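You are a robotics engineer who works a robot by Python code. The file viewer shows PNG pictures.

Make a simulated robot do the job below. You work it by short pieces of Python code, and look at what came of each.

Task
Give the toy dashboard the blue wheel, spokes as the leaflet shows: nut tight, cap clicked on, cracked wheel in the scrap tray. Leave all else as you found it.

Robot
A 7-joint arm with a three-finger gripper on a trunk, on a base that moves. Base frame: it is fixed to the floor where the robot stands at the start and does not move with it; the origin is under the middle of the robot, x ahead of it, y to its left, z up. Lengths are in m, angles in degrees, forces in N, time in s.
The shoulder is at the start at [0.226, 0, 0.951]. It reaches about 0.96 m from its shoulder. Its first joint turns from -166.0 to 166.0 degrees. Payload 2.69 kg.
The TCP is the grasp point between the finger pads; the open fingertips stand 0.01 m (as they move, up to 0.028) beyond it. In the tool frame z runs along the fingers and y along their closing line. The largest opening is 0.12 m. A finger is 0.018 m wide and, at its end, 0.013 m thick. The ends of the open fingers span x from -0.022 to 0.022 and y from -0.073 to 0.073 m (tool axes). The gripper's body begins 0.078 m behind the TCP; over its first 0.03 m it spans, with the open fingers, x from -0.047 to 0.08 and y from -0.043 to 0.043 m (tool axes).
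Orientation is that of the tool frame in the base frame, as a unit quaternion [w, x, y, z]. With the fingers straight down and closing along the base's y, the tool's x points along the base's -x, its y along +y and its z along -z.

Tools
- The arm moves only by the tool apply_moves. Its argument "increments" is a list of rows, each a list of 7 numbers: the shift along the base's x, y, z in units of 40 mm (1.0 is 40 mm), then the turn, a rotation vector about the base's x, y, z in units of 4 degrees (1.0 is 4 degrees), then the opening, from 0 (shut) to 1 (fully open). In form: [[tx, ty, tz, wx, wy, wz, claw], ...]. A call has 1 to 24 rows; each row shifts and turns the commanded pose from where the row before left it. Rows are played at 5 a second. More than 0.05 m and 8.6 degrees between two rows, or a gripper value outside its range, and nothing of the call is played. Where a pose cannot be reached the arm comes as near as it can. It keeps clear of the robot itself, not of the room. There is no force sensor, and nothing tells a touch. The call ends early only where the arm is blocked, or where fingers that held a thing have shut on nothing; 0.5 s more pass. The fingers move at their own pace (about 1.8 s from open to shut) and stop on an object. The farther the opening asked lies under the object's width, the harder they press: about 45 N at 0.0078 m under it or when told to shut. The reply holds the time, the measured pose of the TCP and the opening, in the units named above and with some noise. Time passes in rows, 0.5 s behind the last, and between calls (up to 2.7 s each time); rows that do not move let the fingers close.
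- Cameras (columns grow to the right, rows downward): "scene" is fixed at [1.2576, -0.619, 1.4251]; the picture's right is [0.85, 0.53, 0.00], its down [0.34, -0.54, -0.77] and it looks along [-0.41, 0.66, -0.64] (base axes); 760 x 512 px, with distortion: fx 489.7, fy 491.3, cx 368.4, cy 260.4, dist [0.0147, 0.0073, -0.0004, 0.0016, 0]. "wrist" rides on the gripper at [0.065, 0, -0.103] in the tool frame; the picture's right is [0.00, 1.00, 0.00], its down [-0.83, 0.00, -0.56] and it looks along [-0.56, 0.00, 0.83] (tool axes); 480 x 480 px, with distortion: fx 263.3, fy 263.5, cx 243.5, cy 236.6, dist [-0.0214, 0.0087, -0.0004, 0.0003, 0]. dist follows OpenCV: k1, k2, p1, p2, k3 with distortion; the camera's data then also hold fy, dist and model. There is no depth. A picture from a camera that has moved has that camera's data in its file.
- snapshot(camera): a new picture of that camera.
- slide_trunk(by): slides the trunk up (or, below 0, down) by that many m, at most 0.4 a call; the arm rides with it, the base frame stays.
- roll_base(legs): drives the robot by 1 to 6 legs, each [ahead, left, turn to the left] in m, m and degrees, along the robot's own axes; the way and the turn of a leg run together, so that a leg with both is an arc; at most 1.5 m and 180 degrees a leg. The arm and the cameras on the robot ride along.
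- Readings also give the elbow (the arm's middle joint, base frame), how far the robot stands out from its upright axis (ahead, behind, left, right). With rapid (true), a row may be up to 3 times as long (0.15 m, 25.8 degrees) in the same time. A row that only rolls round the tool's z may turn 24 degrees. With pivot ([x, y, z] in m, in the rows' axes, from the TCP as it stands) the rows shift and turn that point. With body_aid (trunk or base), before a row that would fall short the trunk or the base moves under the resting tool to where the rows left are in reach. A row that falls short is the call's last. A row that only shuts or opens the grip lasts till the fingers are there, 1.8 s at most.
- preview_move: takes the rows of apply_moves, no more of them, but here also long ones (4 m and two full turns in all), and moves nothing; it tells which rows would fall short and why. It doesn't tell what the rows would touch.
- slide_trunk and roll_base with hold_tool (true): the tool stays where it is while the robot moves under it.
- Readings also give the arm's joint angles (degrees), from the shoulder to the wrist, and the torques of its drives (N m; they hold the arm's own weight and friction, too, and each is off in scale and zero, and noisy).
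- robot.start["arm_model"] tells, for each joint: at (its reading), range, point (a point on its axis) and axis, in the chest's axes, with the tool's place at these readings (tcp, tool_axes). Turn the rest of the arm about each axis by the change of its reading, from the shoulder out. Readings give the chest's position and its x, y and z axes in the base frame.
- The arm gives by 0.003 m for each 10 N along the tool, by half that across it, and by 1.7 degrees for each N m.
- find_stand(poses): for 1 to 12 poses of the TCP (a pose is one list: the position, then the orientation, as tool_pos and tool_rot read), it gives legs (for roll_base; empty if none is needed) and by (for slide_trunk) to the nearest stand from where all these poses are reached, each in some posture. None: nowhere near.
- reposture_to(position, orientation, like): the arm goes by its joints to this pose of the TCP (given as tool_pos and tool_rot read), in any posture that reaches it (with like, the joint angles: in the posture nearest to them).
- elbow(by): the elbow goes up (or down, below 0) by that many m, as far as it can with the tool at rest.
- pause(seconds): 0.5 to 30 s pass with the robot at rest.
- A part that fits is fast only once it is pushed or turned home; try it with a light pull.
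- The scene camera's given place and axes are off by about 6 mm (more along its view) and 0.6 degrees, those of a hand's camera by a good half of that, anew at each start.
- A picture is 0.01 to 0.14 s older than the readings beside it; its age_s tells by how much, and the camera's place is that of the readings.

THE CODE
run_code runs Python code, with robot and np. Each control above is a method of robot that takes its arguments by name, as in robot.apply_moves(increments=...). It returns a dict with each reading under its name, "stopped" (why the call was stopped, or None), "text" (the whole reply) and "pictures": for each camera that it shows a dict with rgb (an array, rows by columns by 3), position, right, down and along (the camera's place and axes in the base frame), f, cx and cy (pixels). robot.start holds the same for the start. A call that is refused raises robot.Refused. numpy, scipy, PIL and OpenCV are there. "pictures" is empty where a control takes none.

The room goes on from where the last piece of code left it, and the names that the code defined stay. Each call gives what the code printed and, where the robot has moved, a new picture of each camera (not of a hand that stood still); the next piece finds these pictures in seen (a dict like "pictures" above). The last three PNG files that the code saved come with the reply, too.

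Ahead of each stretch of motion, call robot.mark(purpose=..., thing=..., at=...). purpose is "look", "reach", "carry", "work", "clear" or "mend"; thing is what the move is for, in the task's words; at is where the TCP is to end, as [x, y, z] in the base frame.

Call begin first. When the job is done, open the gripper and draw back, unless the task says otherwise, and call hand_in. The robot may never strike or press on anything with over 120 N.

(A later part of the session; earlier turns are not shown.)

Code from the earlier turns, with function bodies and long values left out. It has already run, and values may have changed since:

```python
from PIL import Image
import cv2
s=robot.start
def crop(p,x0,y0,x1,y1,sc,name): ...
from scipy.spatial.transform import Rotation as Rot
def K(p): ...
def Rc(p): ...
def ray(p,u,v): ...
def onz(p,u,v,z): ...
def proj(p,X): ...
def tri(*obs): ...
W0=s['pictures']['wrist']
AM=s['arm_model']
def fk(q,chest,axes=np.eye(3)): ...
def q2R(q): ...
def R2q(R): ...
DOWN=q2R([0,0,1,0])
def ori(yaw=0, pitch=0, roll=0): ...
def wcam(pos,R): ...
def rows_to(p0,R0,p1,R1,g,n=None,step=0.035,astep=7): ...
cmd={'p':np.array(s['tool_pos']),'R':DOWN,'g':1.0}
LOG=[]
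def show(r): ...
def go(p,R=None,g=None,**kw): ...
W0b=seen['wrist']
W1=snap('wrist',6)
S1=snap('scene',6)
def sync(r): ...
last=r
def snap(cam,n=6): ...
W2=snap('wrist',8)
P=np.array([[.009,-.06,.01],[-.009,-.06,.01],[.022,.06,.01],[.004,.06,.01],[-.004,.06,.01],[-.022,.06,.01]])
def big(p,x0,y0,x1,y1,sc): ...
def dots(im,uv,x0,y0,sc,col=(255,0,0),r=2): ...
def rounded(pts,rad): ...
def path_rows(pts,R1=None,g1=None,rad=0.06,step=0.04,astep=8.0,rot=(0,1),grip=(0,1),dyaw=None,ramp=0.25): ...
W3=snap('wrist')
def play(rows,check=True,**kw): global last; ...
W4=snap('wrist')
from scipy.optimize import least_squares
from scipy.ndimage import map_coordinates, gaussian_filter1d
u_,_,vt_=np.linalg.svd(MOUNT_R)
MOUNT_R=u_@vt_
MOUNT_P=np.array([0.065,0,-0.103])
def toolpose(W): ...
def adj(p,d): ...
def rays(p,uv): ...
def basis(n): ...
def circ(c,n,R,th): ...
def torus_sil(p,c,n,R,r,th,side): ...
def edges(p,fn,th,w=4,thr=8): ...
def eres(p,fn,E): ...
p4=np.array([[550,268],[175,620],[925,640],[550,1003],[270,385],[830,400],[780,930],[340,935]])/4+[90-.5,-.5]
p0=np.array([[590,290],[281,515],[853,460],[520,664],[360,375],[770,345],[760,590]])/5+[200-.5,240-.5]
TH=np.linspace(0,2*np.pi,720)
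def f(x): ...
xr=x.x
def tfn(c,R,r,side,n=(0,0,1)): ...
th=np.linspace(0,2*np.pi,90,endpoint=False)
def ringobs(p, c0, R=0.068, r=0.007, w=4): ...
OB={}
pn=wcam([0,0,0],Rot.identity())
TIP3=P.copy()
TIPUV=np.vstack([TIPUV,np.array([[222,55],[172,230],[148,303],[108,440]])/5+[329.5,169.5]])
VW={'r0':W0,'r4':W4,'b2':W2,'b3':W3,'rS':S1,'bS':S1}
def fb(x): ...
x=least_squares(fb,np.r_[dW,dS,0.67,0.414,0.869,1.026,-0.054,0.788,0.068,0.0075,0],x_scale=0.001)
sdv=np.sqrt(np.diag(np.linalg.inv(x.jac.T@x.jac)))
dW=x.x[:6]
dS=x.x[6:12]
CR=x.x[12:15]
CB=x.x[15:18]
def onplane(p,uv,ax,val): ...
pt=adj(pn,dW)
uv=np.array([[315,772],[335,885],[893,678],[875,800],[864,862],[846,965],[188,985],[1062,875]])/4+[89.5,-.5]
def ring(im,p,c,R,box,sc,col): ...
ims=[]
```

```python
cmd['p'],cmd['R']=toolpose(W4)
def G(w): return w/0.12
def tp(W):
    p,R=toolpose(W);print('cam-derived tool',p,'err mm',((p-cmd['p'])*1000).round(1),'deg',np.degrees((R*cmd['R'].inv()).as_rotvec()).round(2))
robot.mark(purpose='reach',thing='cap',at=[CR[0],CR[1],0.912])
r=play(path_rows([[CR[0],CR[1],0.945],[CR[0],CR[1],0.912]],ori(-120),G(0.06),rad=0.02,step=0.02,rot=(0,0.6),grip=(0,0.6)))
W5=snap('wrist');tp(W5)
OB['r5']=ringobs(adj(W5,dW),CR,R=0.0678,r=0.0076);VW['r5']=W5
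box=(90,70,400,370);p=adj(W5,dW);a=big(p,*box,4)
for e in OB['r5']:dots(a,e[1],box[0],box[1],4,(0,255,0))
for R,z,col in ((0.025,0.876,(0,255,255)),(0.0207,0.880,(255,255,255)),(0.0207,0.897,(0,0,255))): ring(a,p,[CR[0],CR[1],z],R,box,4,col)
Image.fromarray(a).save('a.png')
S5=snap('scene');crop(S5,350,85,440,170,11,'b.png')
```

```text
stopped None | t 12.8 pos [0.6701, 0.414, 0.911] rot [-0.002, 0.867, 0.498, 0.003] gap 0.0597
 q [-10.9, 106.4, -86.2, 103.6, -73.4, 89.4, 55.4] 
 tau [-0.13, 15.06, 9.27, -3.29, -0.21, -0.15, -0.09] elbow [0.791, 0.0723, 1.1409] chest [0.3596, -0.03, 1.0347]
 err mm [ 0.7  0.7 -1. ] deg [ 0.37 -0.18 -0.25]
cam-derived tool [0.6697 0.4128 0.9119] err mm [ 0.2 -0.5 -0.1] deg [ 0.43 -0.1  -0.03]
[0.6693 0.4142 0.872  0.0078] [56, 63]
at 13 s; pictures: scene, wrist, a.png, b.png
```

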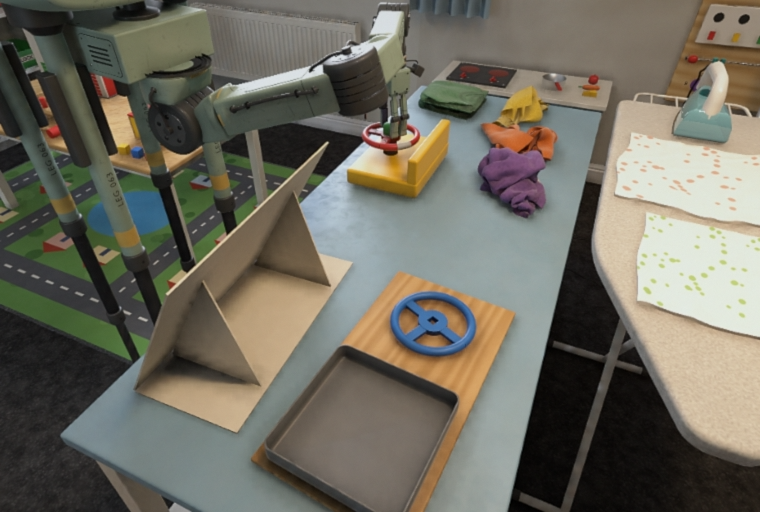

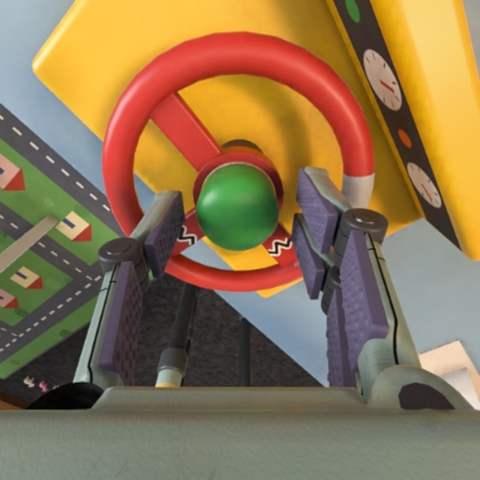

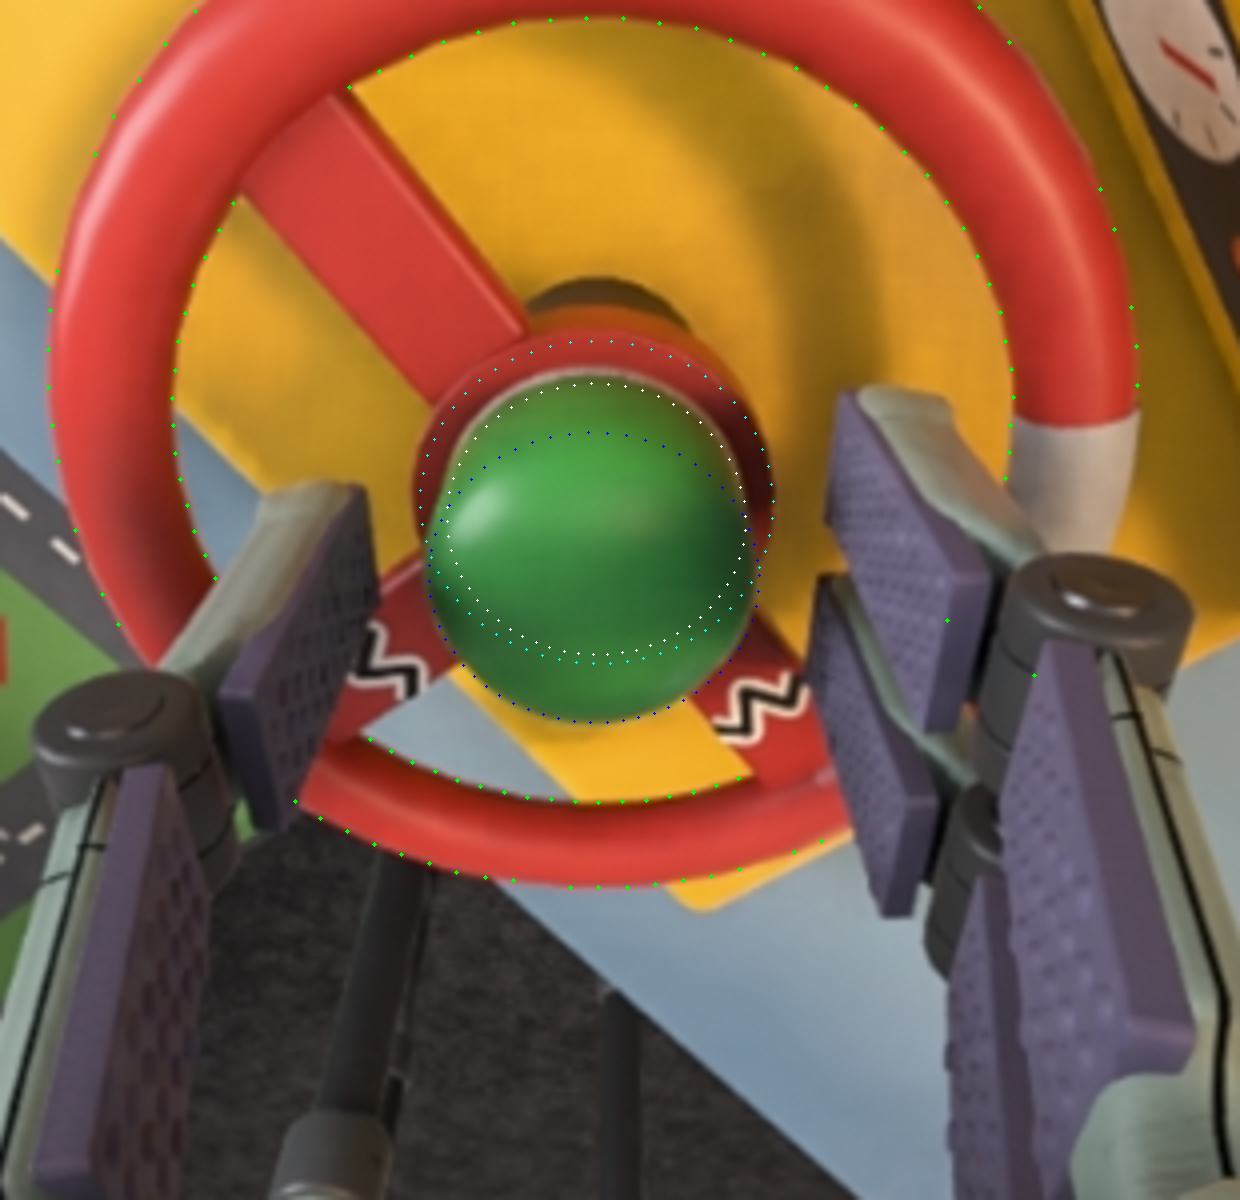

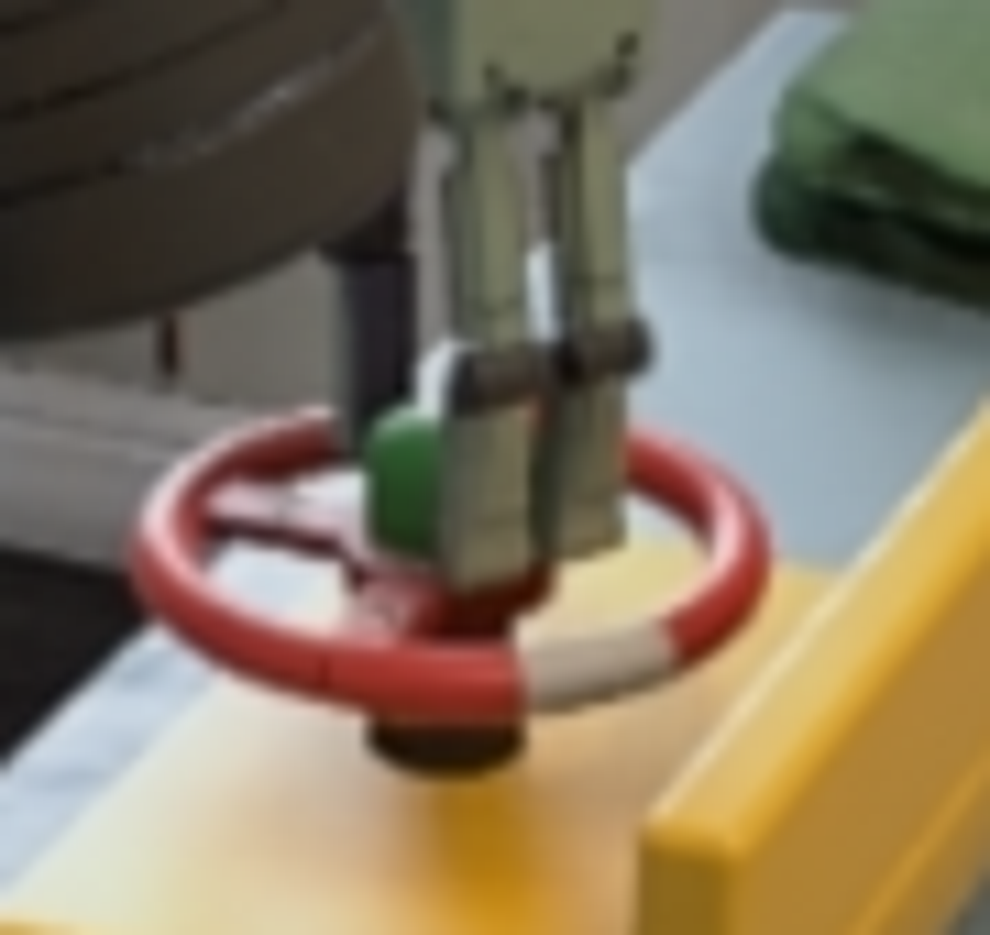

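```python
robot.mark(purpose='work',thing='cap',at=[CR[0],CR[1],0.927])
g=G(0.03)
r=play([[0,0,0,0,0,0,g]]+[[0,0,0.003/0.04,0,0,0,g]]*5)
W6=snap('wrist');tp(W6)
OB['r6']=ringobs(adj(W6,dW),CR,R=0.0678,r=0.0076);VW['r6']=W6
crop(W6,90,70,400,370,4,'a.png')
S6=snap('scene');crop(S6,340,85,460,200,8,'b.png')
```

```text
stopped None | t 15.1 pos [0.6719, 0.4137, 0.9281] rot [-0.003, 0.867, 0.499, -0.002] gap 0.041
 q [-11.0, 107.4, -84.9, 102.3, -71.7, 90.9, 54.6] 
 tau [-0.19, 15.37, 9.14, -2.99, -0.13, -0.14, -0.12] elbow [0.7896, 0.0732, 1.1449] chest [0.3597, -0.0299, 1.0347]
 err mm [2.5 0.4 1.1] deg [ 0.18  0.37 -0.16]
cam-derived tool [0.6698 0.414  0.9277] err mm [0.4 0.6 0.7] deg [0.06 0.31 0.06]
[0.6687 0.4152 0.8719 0.0077] [50, 69]
at 15 s; pictures: scene, wrist, a.png, b.png
```

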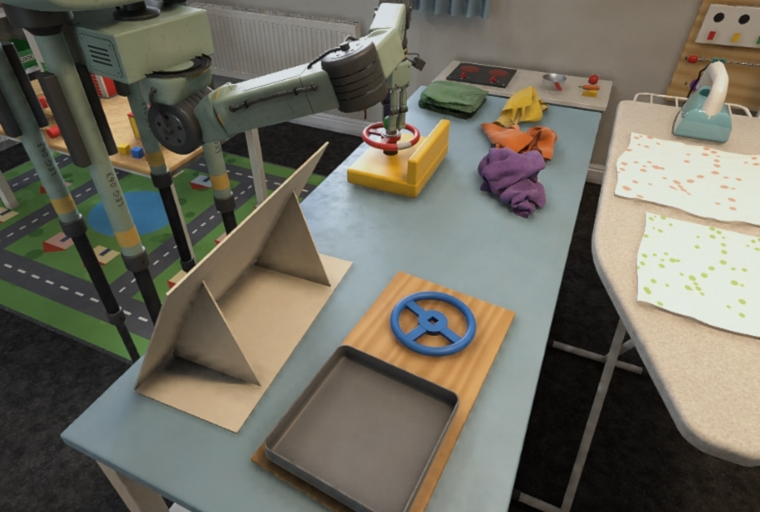

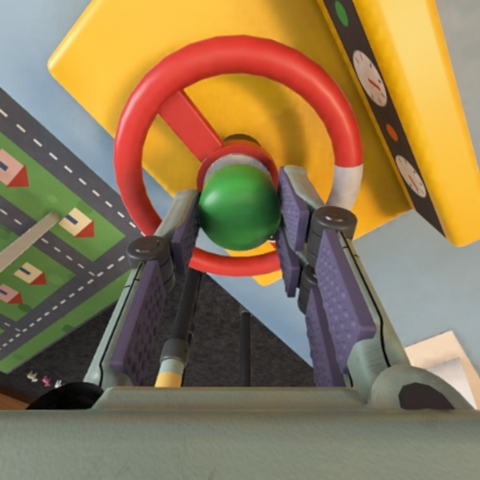

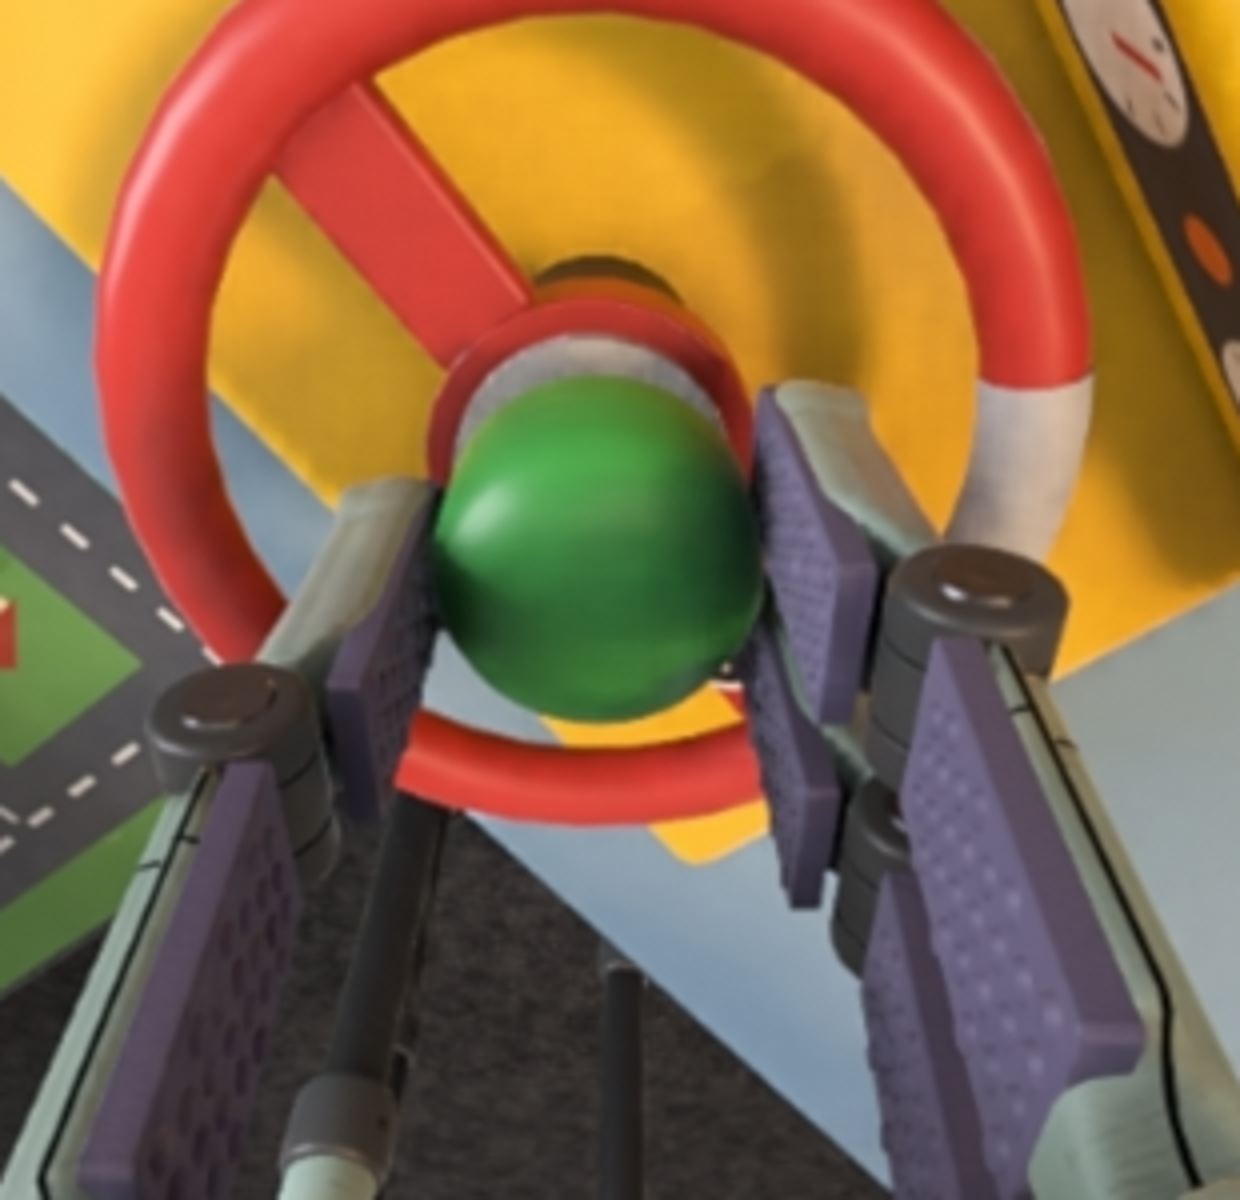

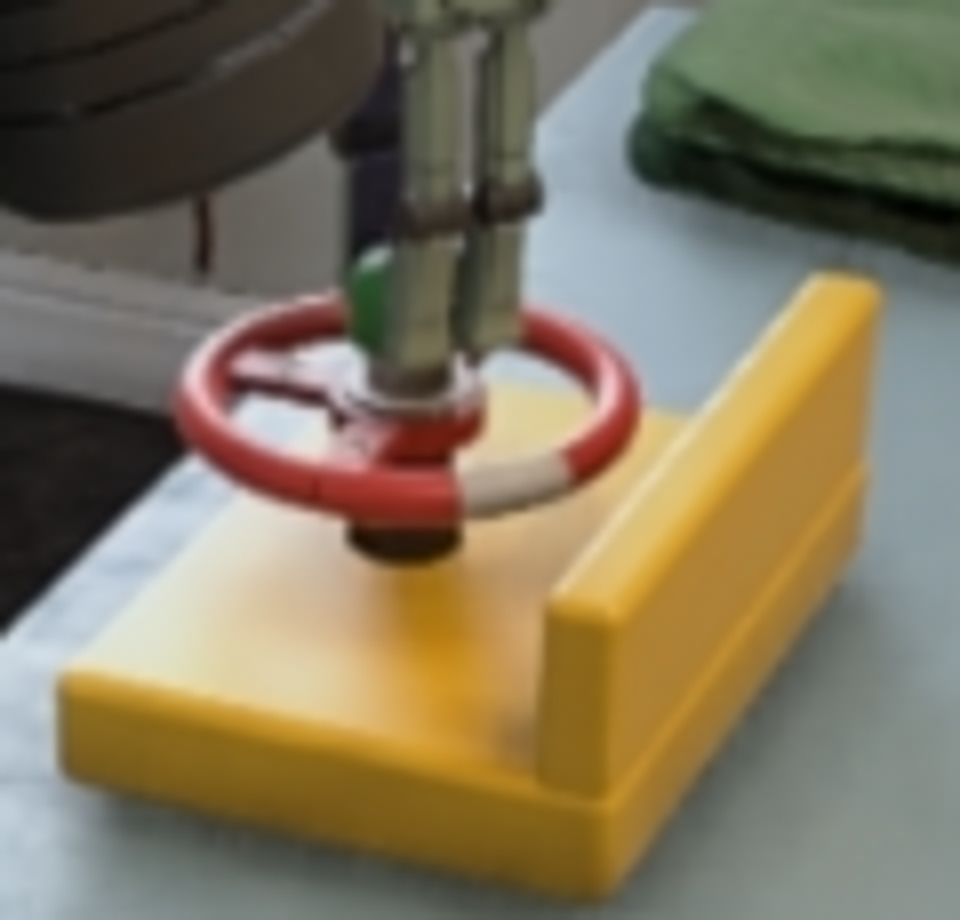

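```python
def fb(x):
    d=x[:6];ds=x[6:12];cr=x[12:15];cbb=x[15:18];R,r=x[18:20];o=[];i=21
    for k,E in OB.items():
        if k[1]=='S':p=adj(VW[k],ds)
        else:
            e=x[i:i+6];i+=6;p=adj(adj(VW[k],e),d);o+=[e[:3]/0.0006,e[3:]/0.003]
        c=cr if k[0]=='r' else cbb
        for sd,e in zip((1,-1),E):o.append(eres(p,tfn(c,R,r,sd),e)/1.0)
    o.append((proj(adj(pn,d),TIP3+[0,0,x[20]])-TIPUV).ravel()/1.0)
    o+= [d[:3]/0.003,d[3:]/0.005,ds[:3]/0.007,ds[3:]/0.01,[x[20]/0.0007],[(R-0.0678)/0.002]]
    return np.concatenate(o)
def bundle():
    global dW,dS,CR,CB,RW,rW
    n=sum(k[1]!='S' for k in OB)
    x=least_squares(fb,np.r_[dW,dS,CR,CB,0.068,0.0075,0,np.zeros(6*n)],x_scale=0.001);sdv=np.sqrt(np.diag(np.linalg.inv(x.jac.T@x.jac)))
    print(x.x[:21]);print(sdv[:21]);dW=x.x[:6];dS=x.x[6:12];CR=x.x[12:15];CB=x.x[15:18];RW,rW=x.x[18:20]
bundle()
A=lambda W:adj(W,dW);SS=adj(S1,dS)
print('stand corner',tri((A(W3),89.5+571/4,-.5+289/4),(SS,352.5,261.7)))
print('board c1',tri((A(W3),89.5+783/4,-.5+402/4),(SS,399,271.5)))
print('board c2',tri((A(W3),89.5+1078/4,-.5+660/4),(SS,515,312),(A(W2),139.5+1141/5,69.5+421/5)))
print('table far corner',tri((A(W3),89.5+630/4,-.5+1085/4),(A(W2),139.5+258/5,69.5+754/5)))
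print('table near corner',tri((SS,61,435),(A(W1),19.5+86/3.5,-.5+600/3.5)))
print('dash bottom',tri((SS,344.5+2.4,104.5+77.3),(A(W0),199.5+80/5,239.5+140/5)))
print('dash top',tri((SS,344.5+2.4,104.5+64.5),(A(W0),199.5+64/5,239.5+235/5),(A(W4),89.5+655/4,-.5+1064/4)))
print('dash left corner',tri((A(W4),79,84),(A(W5),32,66)),onz(A(W4),79,84,0.812))
print('green cloth',onz(SS,419,104,0.775),onz(SS,467,118,0.775))
print('tray rim',tri((A(W3),89.5+748/4,-.5+915/4),(SS,459,398),(A(W2),139.5+598/5,69.5+582/5)))
```

```text
[ 0.0019 -0.0029  0.002  -0.007   0.0034  0.0018 -0.0054 -0.0002 -0.0028  0.0054 -0.0073  0.0024  0.6693  0.414   0.8719  1.0266 -0.0545  0.7941
  0.0677  0.0077 -0.0001]
[0.0005 0.0005 0.0007 0.0021 0.0026 0.0023 0.0037 0.0035 0.0032 0.0028 0.0034 0.0036 0.0005 0.0005 0.0009 0.0014 0.0015 0.0017 0.0002 0.     0.0007]
stand corner (array([0.807 , 0.0212, 0.783 ]), [0.0001, 0.0001])
board c1 (array([0.9042, 0.0443, 0.7831]), [0.0, 0.0])
board c2 (array([1.1405, 0.0554, 0.7843]), [0.0009, 0.0003, 0.0011])
table far corner (array([ 1.2719, -0.453 ,  0.7732]), [0.0005, 0.0005])
table near corner (array([ 0.6576, -0.528 ,  0.7761]), [0.0004, 0.0004])
dash bottom (array([0.6183, 0.2812, 0.7855]), [0.0006, 0.0006])
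dash top (array([0.6214, 0.2799, 0.8227]), [0.0012, 0.0003, 0.0012])
dash left corner (array([0.5953, 0.5293, 0.8286]), [0.0004, 0.0004]) [0.5867 0.5325 0.812 ]
green cloth [0.5275 0.856  0.775 ] [0.7143 0.8318 0.775 ]
tray rim (array([ 1.1335, -0.1888,  0.8103]), [0.0028, 0.0014, 0.0019])
at 15 s; pictures: none, as the robot has not moved
```

```python
CAP=np.array([0.60,0.605,0.813])
robot.mark(purpose='carry',thing='cap',at=CAP.tolist())
r=play(path_rows([[CR[0],CR[1],0.975],[CAP[0],CAP[1],0.965],CAP],dyaw=-60,rad=[0.03,0.07],step=0.035,rot=(0.08,0.8),ramp=0.35))
W7=snap('wrist');tp(W7)
S7=snap('scene');crop(S7,350,75,470,170,9,'b.png')
```

```text
stopped None | t 18.6 pos [0.5994, 0.6042, 0.8131] rot [0.0, 1.0, -0.001, 0.0] gap 0.041
 q [-46.8, 100.1, -104.2, 63.5, -74.6, 82.2, 108.2] 
 tau [-0.5, 22.12, 7.83, -2.85, -0.11, 0.0, -0.08] elbow [0.6786, 0.2549, 1.0891] chest [0.3597, -0.0299, 1.0347]
 err mm [-0.6 -0.8  0.1] deg [ 0.    0.   -0.11]
cam-derived tool [0.598  0.6044 0.8135] err mm [-2.  -0.6  0.5] deg [-0.03 -0.11  0.27]
at 19 s; pictures: scene, wrist, b.png
```

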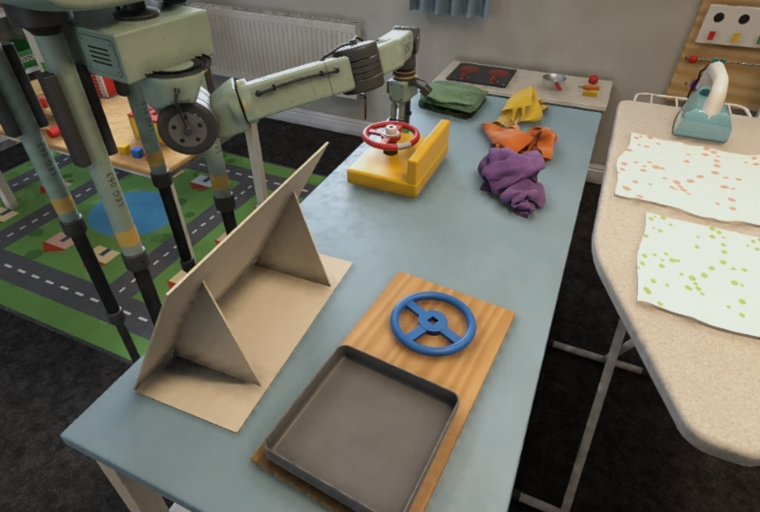

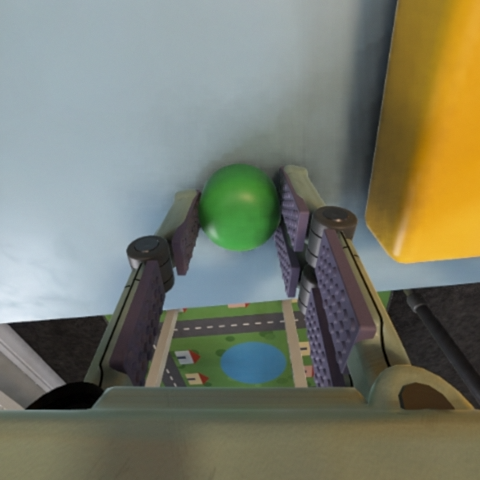

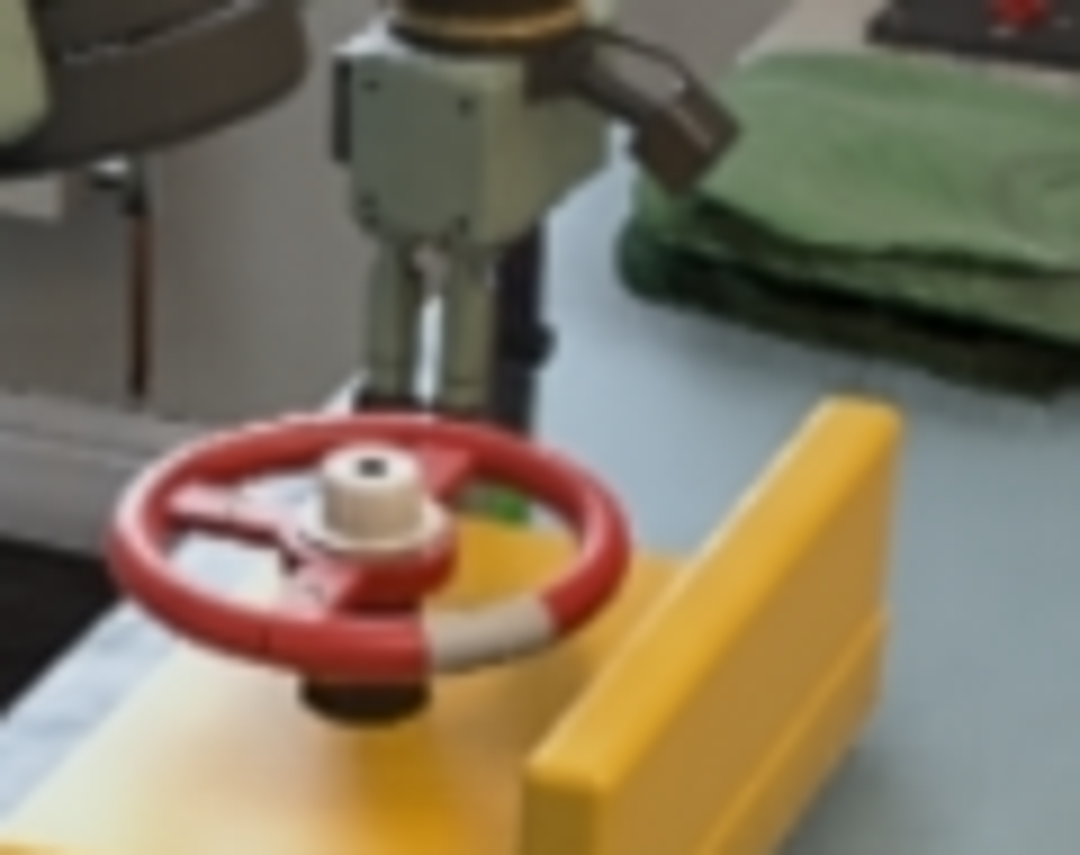

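```python
def fk2(q):
    R=np.eye(3);t=np.zeros(3);pts=[];ax=[];Rs=[]
    for i in range(7):
        a=np.array(AM['axis'][i]);p=np.array(AM['point'][i]);pts.append(R@p+t);ax.append(R@a)
        Ri=Rot.from_rotvec(a/np.linalg.norm(a)*np.radians(q[i]-AM['at'][i])).as_matrix();t=R@(p-Ri@p)+t;R=R@Ri
    pts.append(R@np.array(AM['tcp'])+t);return np.array(pts),np.array(ax)
def jz(q,k,dirn=(0,0,1)):
    pts,ax=fk2(q);return np.array([np.cross(ax[i],pts[k]-pts[i])@dirn if i<k else 0 for i in range(7)])
FREE=[s]+LOG[:-1]
def gfit():
    global gm
    Am=[];b=[]
    for r in FREE:
        q=r['joint angles'];M=np.c_[jz(q,3),jz(q,5),jz(q,7),np.eye(7)[:,1:4]];Am.append(M[1:4]);b.append(np.array(r['joint torques'])[1:4])
    Am=np.vstack(Am);b=np.concatenate(b);gm=np.linalg.lstsq(Am,b,rcond=None)[0];return (b-Am@gm).reshape(-1,3)
def force(r):
    q=r['joint angles'];res=(np.array(r['joint torques'])-np.c_[jz(q,3),jz(q,5),jz(q,7),np.eye(7)[:,1:4]]@gm)[1:4];J=jz(q,7)[1:4]
    F=-(res@J)/(J@J);print('torque resid',res.round(2),'upward force on tool N',round(F,1));return F
print(gfit(),gm);force(last)
crop(W7,170,130,330,270,7,'a.png')
```

```text
[[-0.0403  0.0045 -0.1059]
 [ 0.2938  0.0102 -0.149 ]
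 [-0.0327 -0.181  -0.1039]
 [-0.2037  0.3341  0.433 ]
 [-0.1647 -0.0428 -0.2615]
 [ 0.1476 -0.1251  0.1873]] [31.0052 18.8177  3.5321 -1.9406 -0.1612 -0.6949]
torque resid [ 0.54 -0.34  0.08] upward force on tool N -0.4
at 19 s; pictures: a.png
```

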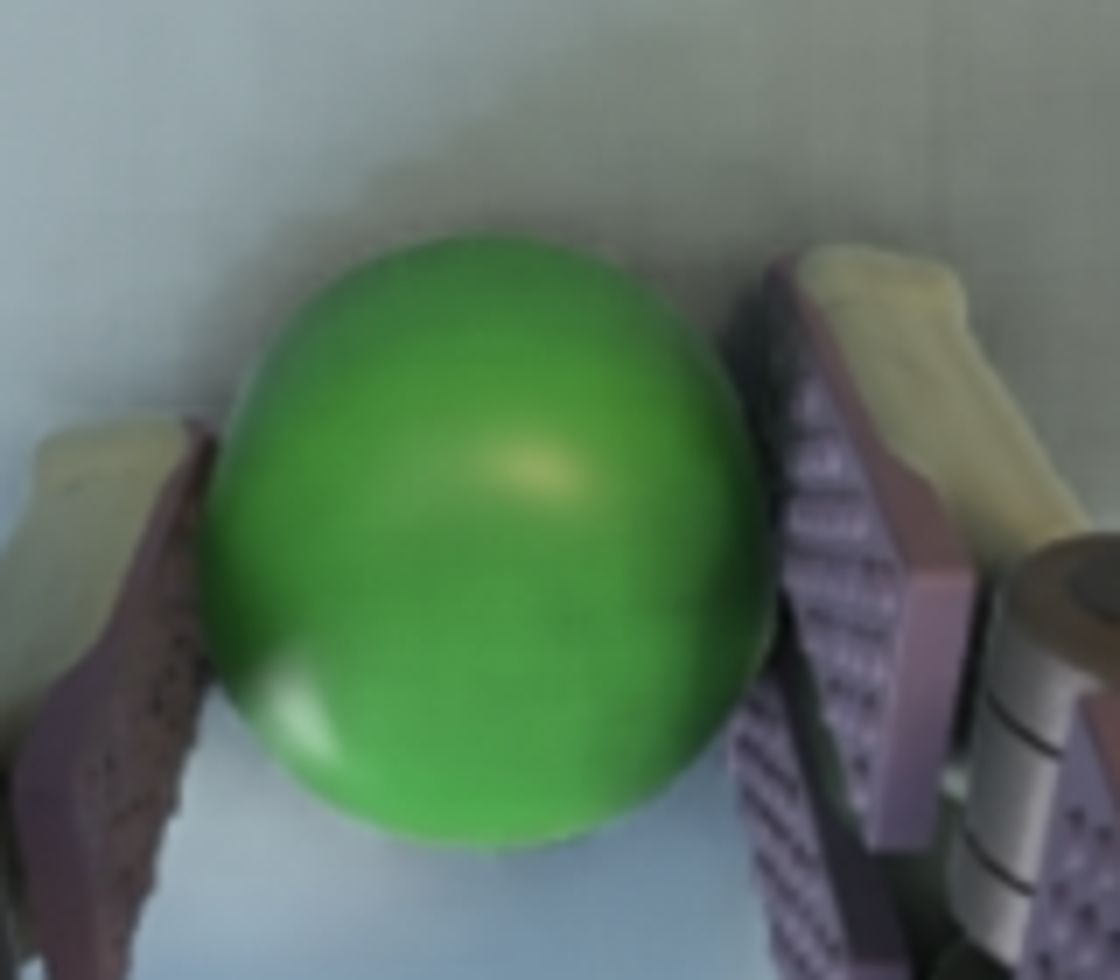

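```python
FREE.append(last);gfit()
def dz(d,n=1,g=None): return play([[0,0,d/n/0.04,0,0,0,cmd['g'] if g is None else g]]*n)
for i in range(4):
    r=dz(-0.0025)
    if force(r)>1.5:break
print(cmd['p'])
```

```text
stopped None | t 19.1 pos [0.5992, 0.6058, 0.8112] rot [0.0, 1.0, -0.001, 0.0] gap 0.041
 q [-46.9, 100.0, -104.3, 63.5, -74.7, 82.0, 108.2] 
 tau [0.25, 21.84, 7.7, -2.34, -0.1, -0.17, -0.08] elbow [0.679, 0.2552, 1.0875] chest [0.3597, -0.0299, 1.0347]
 err mm [-0.8  0.8  0.7] deg [ 0.    0.   -0.11]
torque resid [-0.14 -0.39  0.53] upward force on tool N 0.6
stopped None | t 19.5 pos [0.5998, 0.6038, 0.8108] rot [-0.001, 1.0, 0.0, 0.0] gap 0.041
 q [-46.7, 99.9, -104.2, 63.6, -74.8, 81.8, 108.1] 
 tau [0.81, 19.63, 6.67, -2.32, -0.35, 0.02, -0.13] elbow [0.6796, 0.2547, 1.0881] chest [0.3595, -0.0301, 1.0348]
 err mm [-0.2 -1.2  2.8] deg [ 0.11  0.   -0.  ]
torque resid [-2.34 -1.44  0.53] upward force on tool N 4.3
[0.6   0.605 0.808]
at 20 s; pictures: scene, wrist
```

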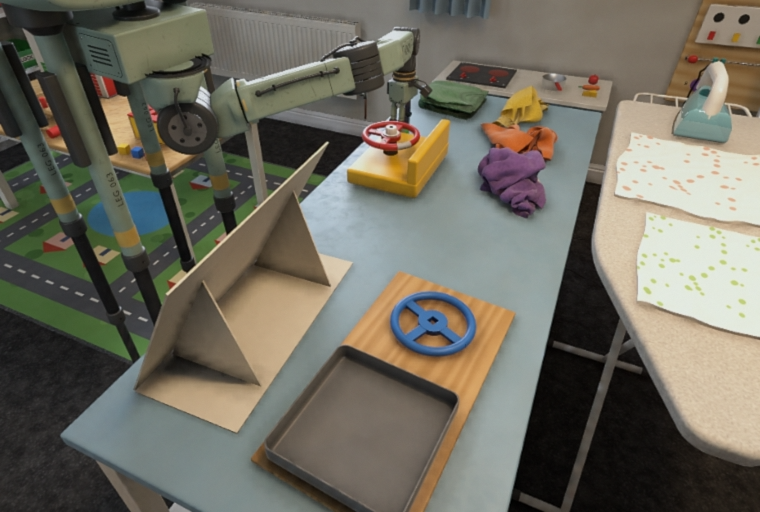

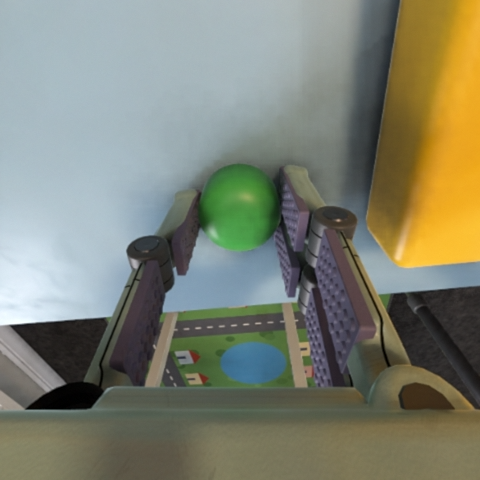

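```python
CAP[2]=0.8105
robot.mark(purpose='clear',thing='cap',at=[CAP[0],CAP[1],0.96])
rows=[[0,0,0,0,0,0,G(0.06)]];r=play(rows)
robot.mark(purpose='reach',thing='nut',at=[CR[0],CR[1],0.909])
r=play(path_rows([[CAP[0],CAP[1],0.97],[CR[0],CR[1],0.955]],dyaw=-45,rad=[0.07],step=0.04,rot=(0.25,1),ramp=0.3))
W8=snap('wrist');tp(W8);force(r)
OB['r8']=ringobs(A(W8),CR,R=RW,r=rW);VW['r8']=W8
box=(160,110,320,270);p=A(W8);a=big(p,*box,7)
for R,z,col in ((0.025,0.874,(0,255,255)),(0.0207,0.8775,(0,255,0)),(0.014,0.895,(0,0,255))): ring(a,p,[CR[0],CR[1],z],R,box,7,col)
Image.fromarray(a).save('a.png')
box=(372,115,412,160);p=adj(S7,dS);a=big(p,*box,20)
for R,z,col in ((0.025,0.874,(0,255,255)),(0.0207,0.8775,(0,255,0)),(0.014,0.895,(0,0,255))): ring(a,p,[CR[0],CR[1],z],R,box,20,col)
Image.fromarray(a).save('b.png')
```

```text
stopped None | t 20.3 pos [0.6013, 0.6044, 0.8089] rot [-0.001, 1.0, 0.0, 0.0] gap 0.0601
 q [-46.6, 99.8, -104.3, 63.8, -74.9, 81.6, 108.2] 
 tau [-0.04, 22.24, 7.87, -2.99, -0.08, 0.02, -0.14] elbow [0.678, 0.2559, 1.0861] chest [0.3597, -0.0299, 1.0347]
 err mm [ 1.3 -0.6  0.9] deg [ 0.11  0.   -0.  ]
stopped None | t 23.0 pos [0.6709, 0.4147, 0.9573] rot [-0.004, 0.924, -0.383, 0.002] gap 0.0601
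 q [-10.9, 112.6, -85.0, 100.6, -67.3, 90.4, 157.7] 
 tau [-0.21, 14.13, 8.57, -3.72, -0.02, 0.03, -0.15] elbow [0.7789, 0.0684, 1.1771] chest [0.3597, -0.0298, 1.0351]
 err mm [1.6 0.7 2.3] deg [ 0.34 -0.39 -0.03]
cam-derived tool [0.6715 0.4145 0.9578] err mm [2.2 0.5 2.8] deg [ 0.28 -0.34  0.28]
torque resid [-0.76 -0.38  0.12] upward force on tool N 1.6
[0.6711 0.4143 0.8718 0.0077] [55, 57]
at 23 s; pictures: scene, wrist, a.png, b.png
```

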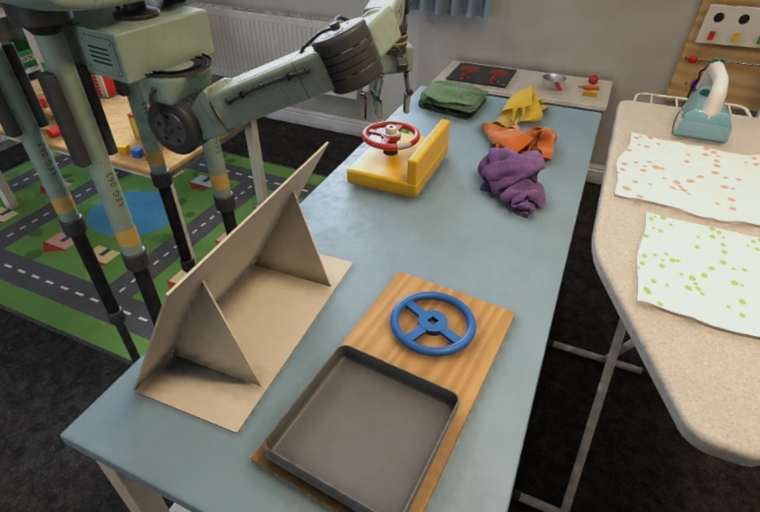

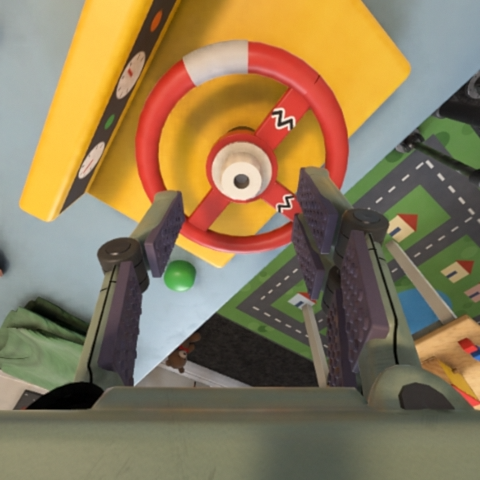

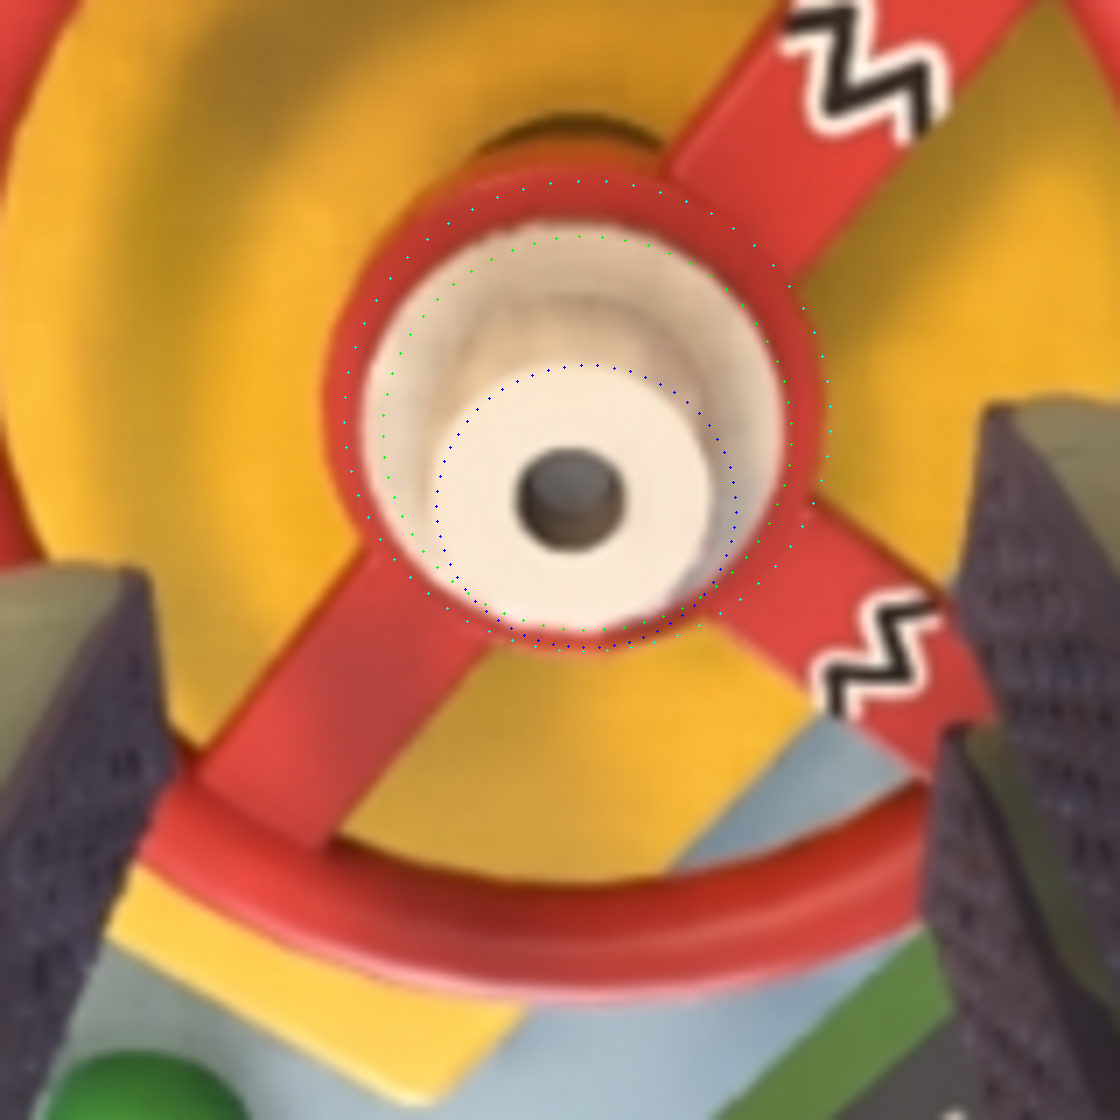

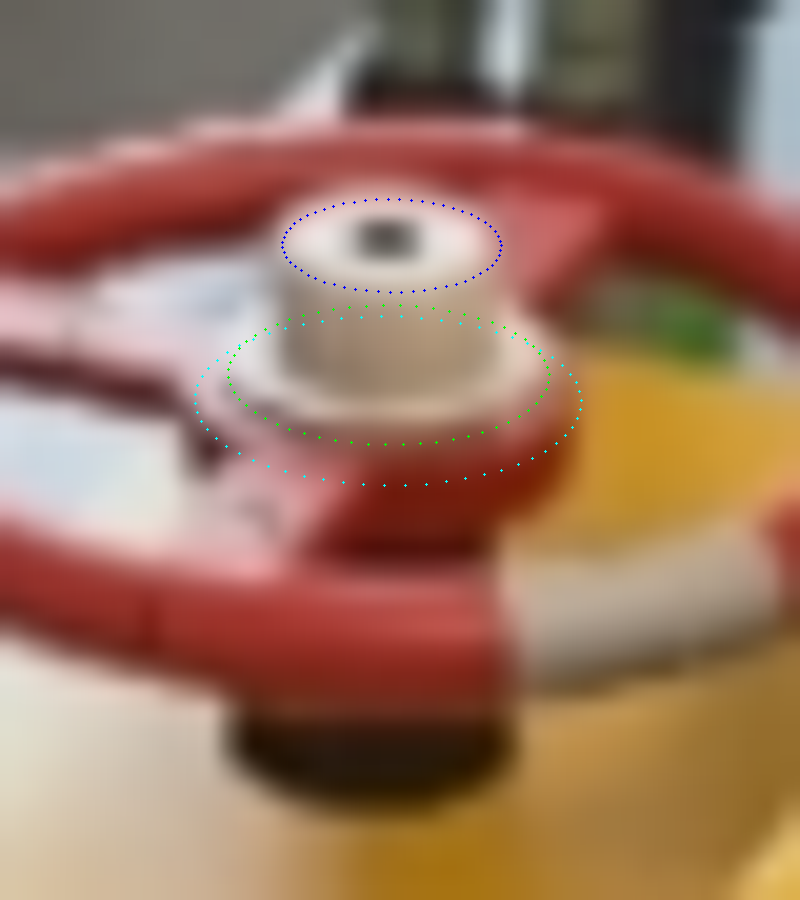

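```python
tp(seen['wrist'])
W8b=snap('wrist');tp(W8b);print(np.abs(W8b['rgbf']-W8['rgbf']).mean())
_=ringobs(A(W8b),CR,R=RW,r=rW)
for r in LOG:
    pts,M=fk(r['joint angles'],np.array(r['chest position']),r['chest axes']);print(r['time'],(pts[-1]-r['tool_pos'])*1000,r['tool_pos'])
bundle()
```

```text
cam-derived tool [0.6715 0.4145 0.9578] err mm [2.2 0.5 2.8] deg [ 0.28 -0.34  0.28]
cam-derived tool [0.6715 0.4145 0.9578] err mm [2.2 0.5 2.8] deg [ 0.28 -0.34  0.28]
3.4386537905092593
[0.6711 0.4143 0.8717 0.0077] [55, 56]
2.9 [-1.4564 -0.5451  0.3273] [0.5191, -0.0695, 1.0693]
8.8 [-0.4706 -0.4874 -0.112 ] [0.7376, 0.0699, 1.1457]
11.4 [-1.2018 -0.5389  0.556 ] [0.6855, 0.4215, 0.9782]
12.8 [-1.0532 -1.3098  0.769 ] [0.6701, 0.414, 0.911]
15.1 [-1.9815 -0.887  -0.3199] [0.6719, 0.4137, 0.9281]
18.6 [ 0.0355 -0.1019  0.468 ] [0.5994, 0.6042, 0.8131]
19.1 [-0.5326 -1.1369  0.8239] [0.5992, 0.6058, 0.8112]
19.5 [-0.3503  0.9212  0.984 ] [0.5998, 0.6038, 0.8108]
20.3 [-1.409  -0.0444  0.6568] [0.6013, 0.6044, 0.8089]
23.0 [-0.6927 -0.9201  0.4021] [0.6709, 0.4147, 0.9573]
[ 0.002  -0.0029  0.002  -0.0072  0.0035  0.0023 -0.0052 -0.0002 -0.0032  0.0052 -0.0072  0.0022  0.6697  0.414   0.8717  1.027  -0.0545  0.7939
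  0.0677  0.0077 -0.0001]
[0.0005 0.0005 0.0007 0.002  0.0026 0.0023 0.0037 0.0035 0.0032 0.0028 0.0034 0.0035 0.0004 0.0004 0.0009 0.0014 0.0014 0.0017 0.0002 0.     0.0007]
at 23 s; pictures: none, as the robot has not moved
```

```python
def est(r,W=None):
    pts,M=fk(r['joint angles'],np.array(r['chest position']),r['chest axes'])
    ps=[np.array(r['tool_pos']),pts[-1]+[0.0008,0.0005,-0.0004]]
    if W is not None: ps.append(toolpose(W)[0])
    p=np.mean(ps,0);print('est',p,'minus cmd mm',((p-cmd['p'])*1000).round(1));return p
cmd['p']=cmd['p']+[0.0008,0.0002,0.002]
r=play(path_rows([[CR[0],CR[1],0.908]],g1=G(0.045),step=0.016))
W9=snap('wrist');est(r,W9);force(r)
OB['r9']=ringobs(A(W9),CR,R=RW,r=rW);VW['r9']=W9
def cfn(c,R,n=(0,0,1)): return lambda p,th: circ(np.array(c),n,R,th)
def fitcirc(p,c,R,w=4,th=th,free='xyR',thr=8):
    x=np.r_[c,R];idx=['xyzR'.index(k) for k in free]
    def full(y): z=x.copy();z[idx]=y;return z
    for ww in (w,2.5,2):
        e=edges(p,cfn(x[:3],x[3]),th,ww,thr)
        o=least_squares(lambda y:eres(p,cfn(full(y)[:3],full(y)[3]),e),x[idx],loss='cauchy',f_scale=0.4,x_scale=0.001);x=full(o.x)
    print('circle',x,'n',(np.abs(o.fun)<0.6).sum(),len(th));return x
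def inhand(W):
    # camera in a frame with origin at TCP, z up for a down-pointing tool: (X,Y,Z)=(-x,y,-z) of the tool
    p=wcam([0,0,0],DOWN);p['rgb']=W['rgb'];p['rgbf']=W['rgbf'];return adj(p,dW)
h=inhand(W9)
x1=fitcirc(h,onz(h,240,207,-0.012),0.005,w=6)
x2=fitcirc(h,[0,0,-0.0305],0.0213)
x3=fitcirc(A(W8),onz(A(W8),241,181,0.896),0.005)
box=(160,130,320,290);a=big(h,*box,7);ring(a,h,x1[:3],x1[3],box,7,(0,0,255));ring(a,h,x2[:3],x2[3],box,7,(0,0,255));Image.fromarray(a).save('a.png')
```

```text
stopped None | t 24.2 pos [0.6716, 0.414, 0.9066] rot [-0.002, 0.924, -0.382, 0.002] gap 0.0451
 q [-11.0, 109.6, -89.4, 103.6, -71.1, 86.0, 159.1] 
 tau [0.11, 14.95, 9.19, -2.98, -0.14, -0.08, -0.08] elbow [0.7881, 0.0695, 1.157] chest [0.3598, -0.0299, 1.0351]
 err mm [ 1.9  0.  -1.4] deg [ 0.12 -0.3   0.08]
est [0.6707 0.4138 0.9067] minus cmd mm [ 1.1 -0.2 -1.3]
torque resid [-0.19  0.05  0.38] upward force on tool N 0.3
[0.6688 0.4147 0.8713 0.0077] [52, 55]
circle [-0.0078  0.0008 -0.012   0.0041] n 28 90
circle [ 0.0027  0.0002 -0.0305  0.0215] n 65 90
circle [0.6714 0.4139 0.896  0.0051] n 90 90
at 24 s; pictures: scene, wrist, a.png
```

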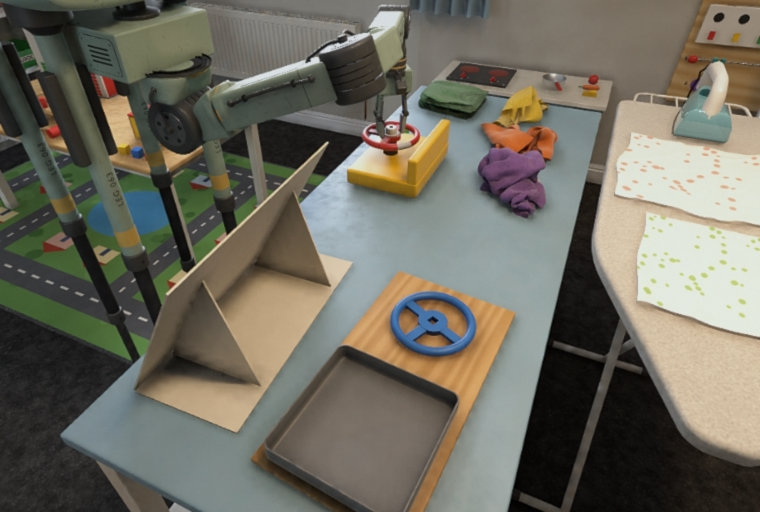

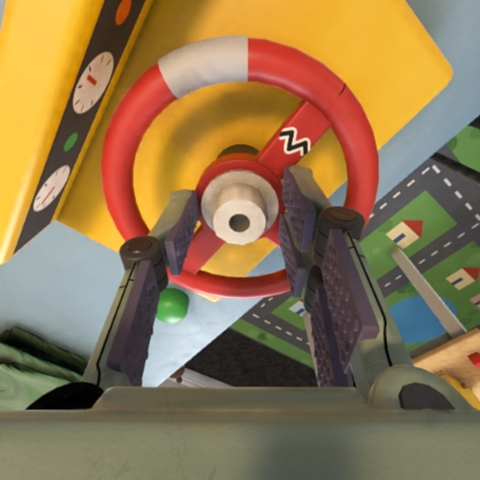

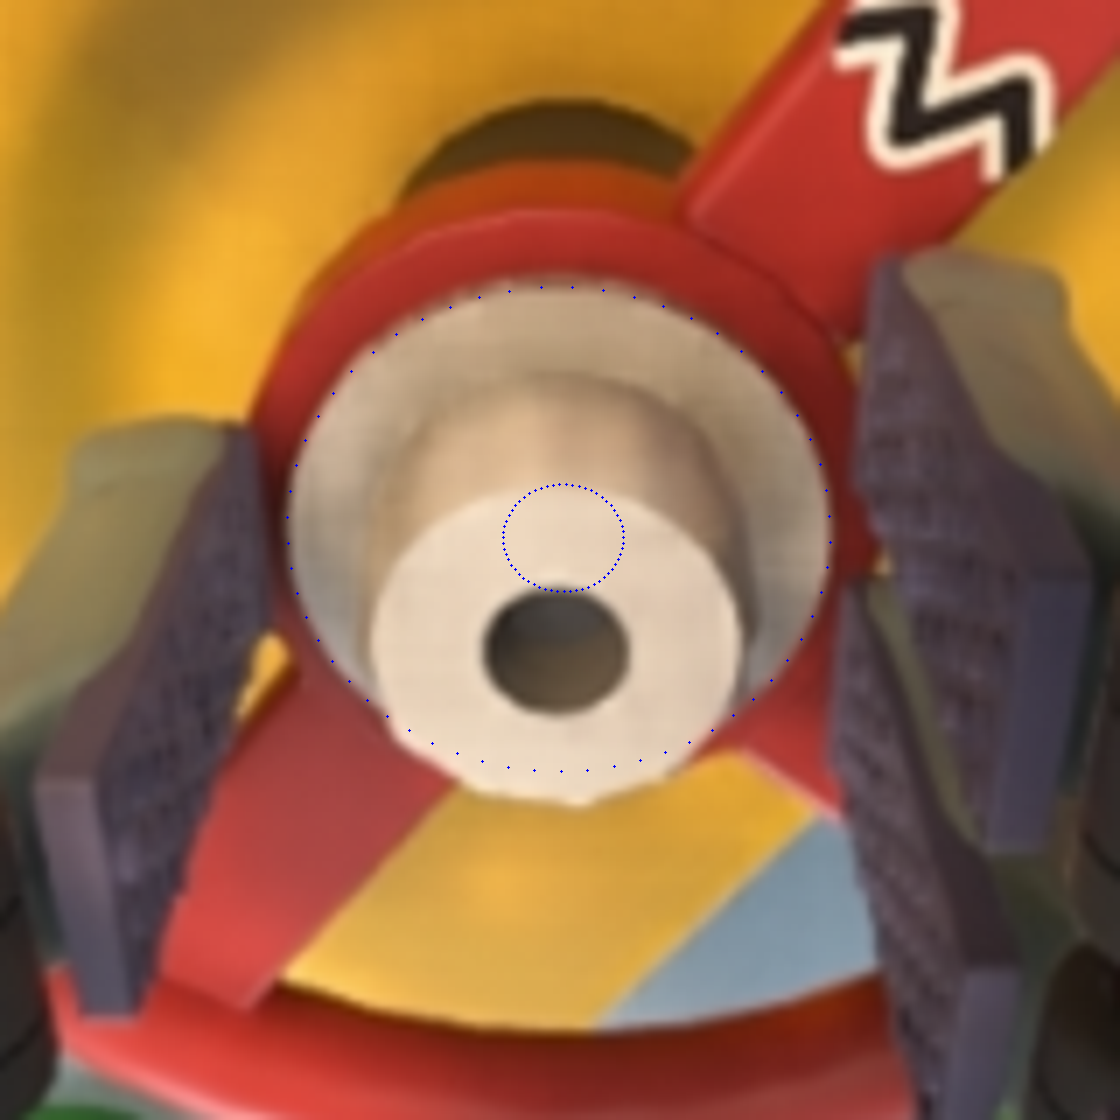

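```python
_=ringobs(h,[0,0,-0.035],R=RW,r=rW)
for z in(-0.009,-0.0107,-0.012):x1=fitcirc(h,onz(h,239,222.5,z),0.005,w=3)
for z in(-0.028,-0.0293):x2=fitcirc(h,[0.002,0,z],0.0213)
x3=fitcirc(h,[0.002,0,-0.0293],0.0253,th=np.radians(np.linspace(130,200,30)),free='z')
bundle()
```

```text
[ 0.0015  0.0006 -0.0352  0.0077] [51, 56]
circle [-0.0006  0.0003 -0.009   0.0051] n 90 90
circle [ 0.0004  0.0002 -0.0107  0.0051] n 90 90
circle [ 0.0012  0.0002 -0.012   0.0052] n 90 90
circle [ 0.0014  0.0003 -0.028   0.0211] n 65 90
circle [ 0.0021  0.0003 -0.0293  0.0213] n 65 90
circle [ 0.002   0.     -0.0348  0.0253] n 18 30
[ 0.002  -0.003   0.0019 -0.0075  0.0033  0.002  -0.0055 -0.0003 -0.0032  0.0052 -0.0071  0.0025  0.6695  0.4142  0.8718  1.0268 -0.0546  0.794
  0.0677  0.0077 -0.0001]
[0.0004 0.0005 0.0007 0.0019 0.0024 0.0023 0.0036 0.0035 0.0032 0.0027 0.0033 0.0035 0.0004 0.0003 0.0009 0.0014 0.0014 0.0017 0.0002 0.     0.0007]
at 24 s; pictures: none, as the robot has not moved
```

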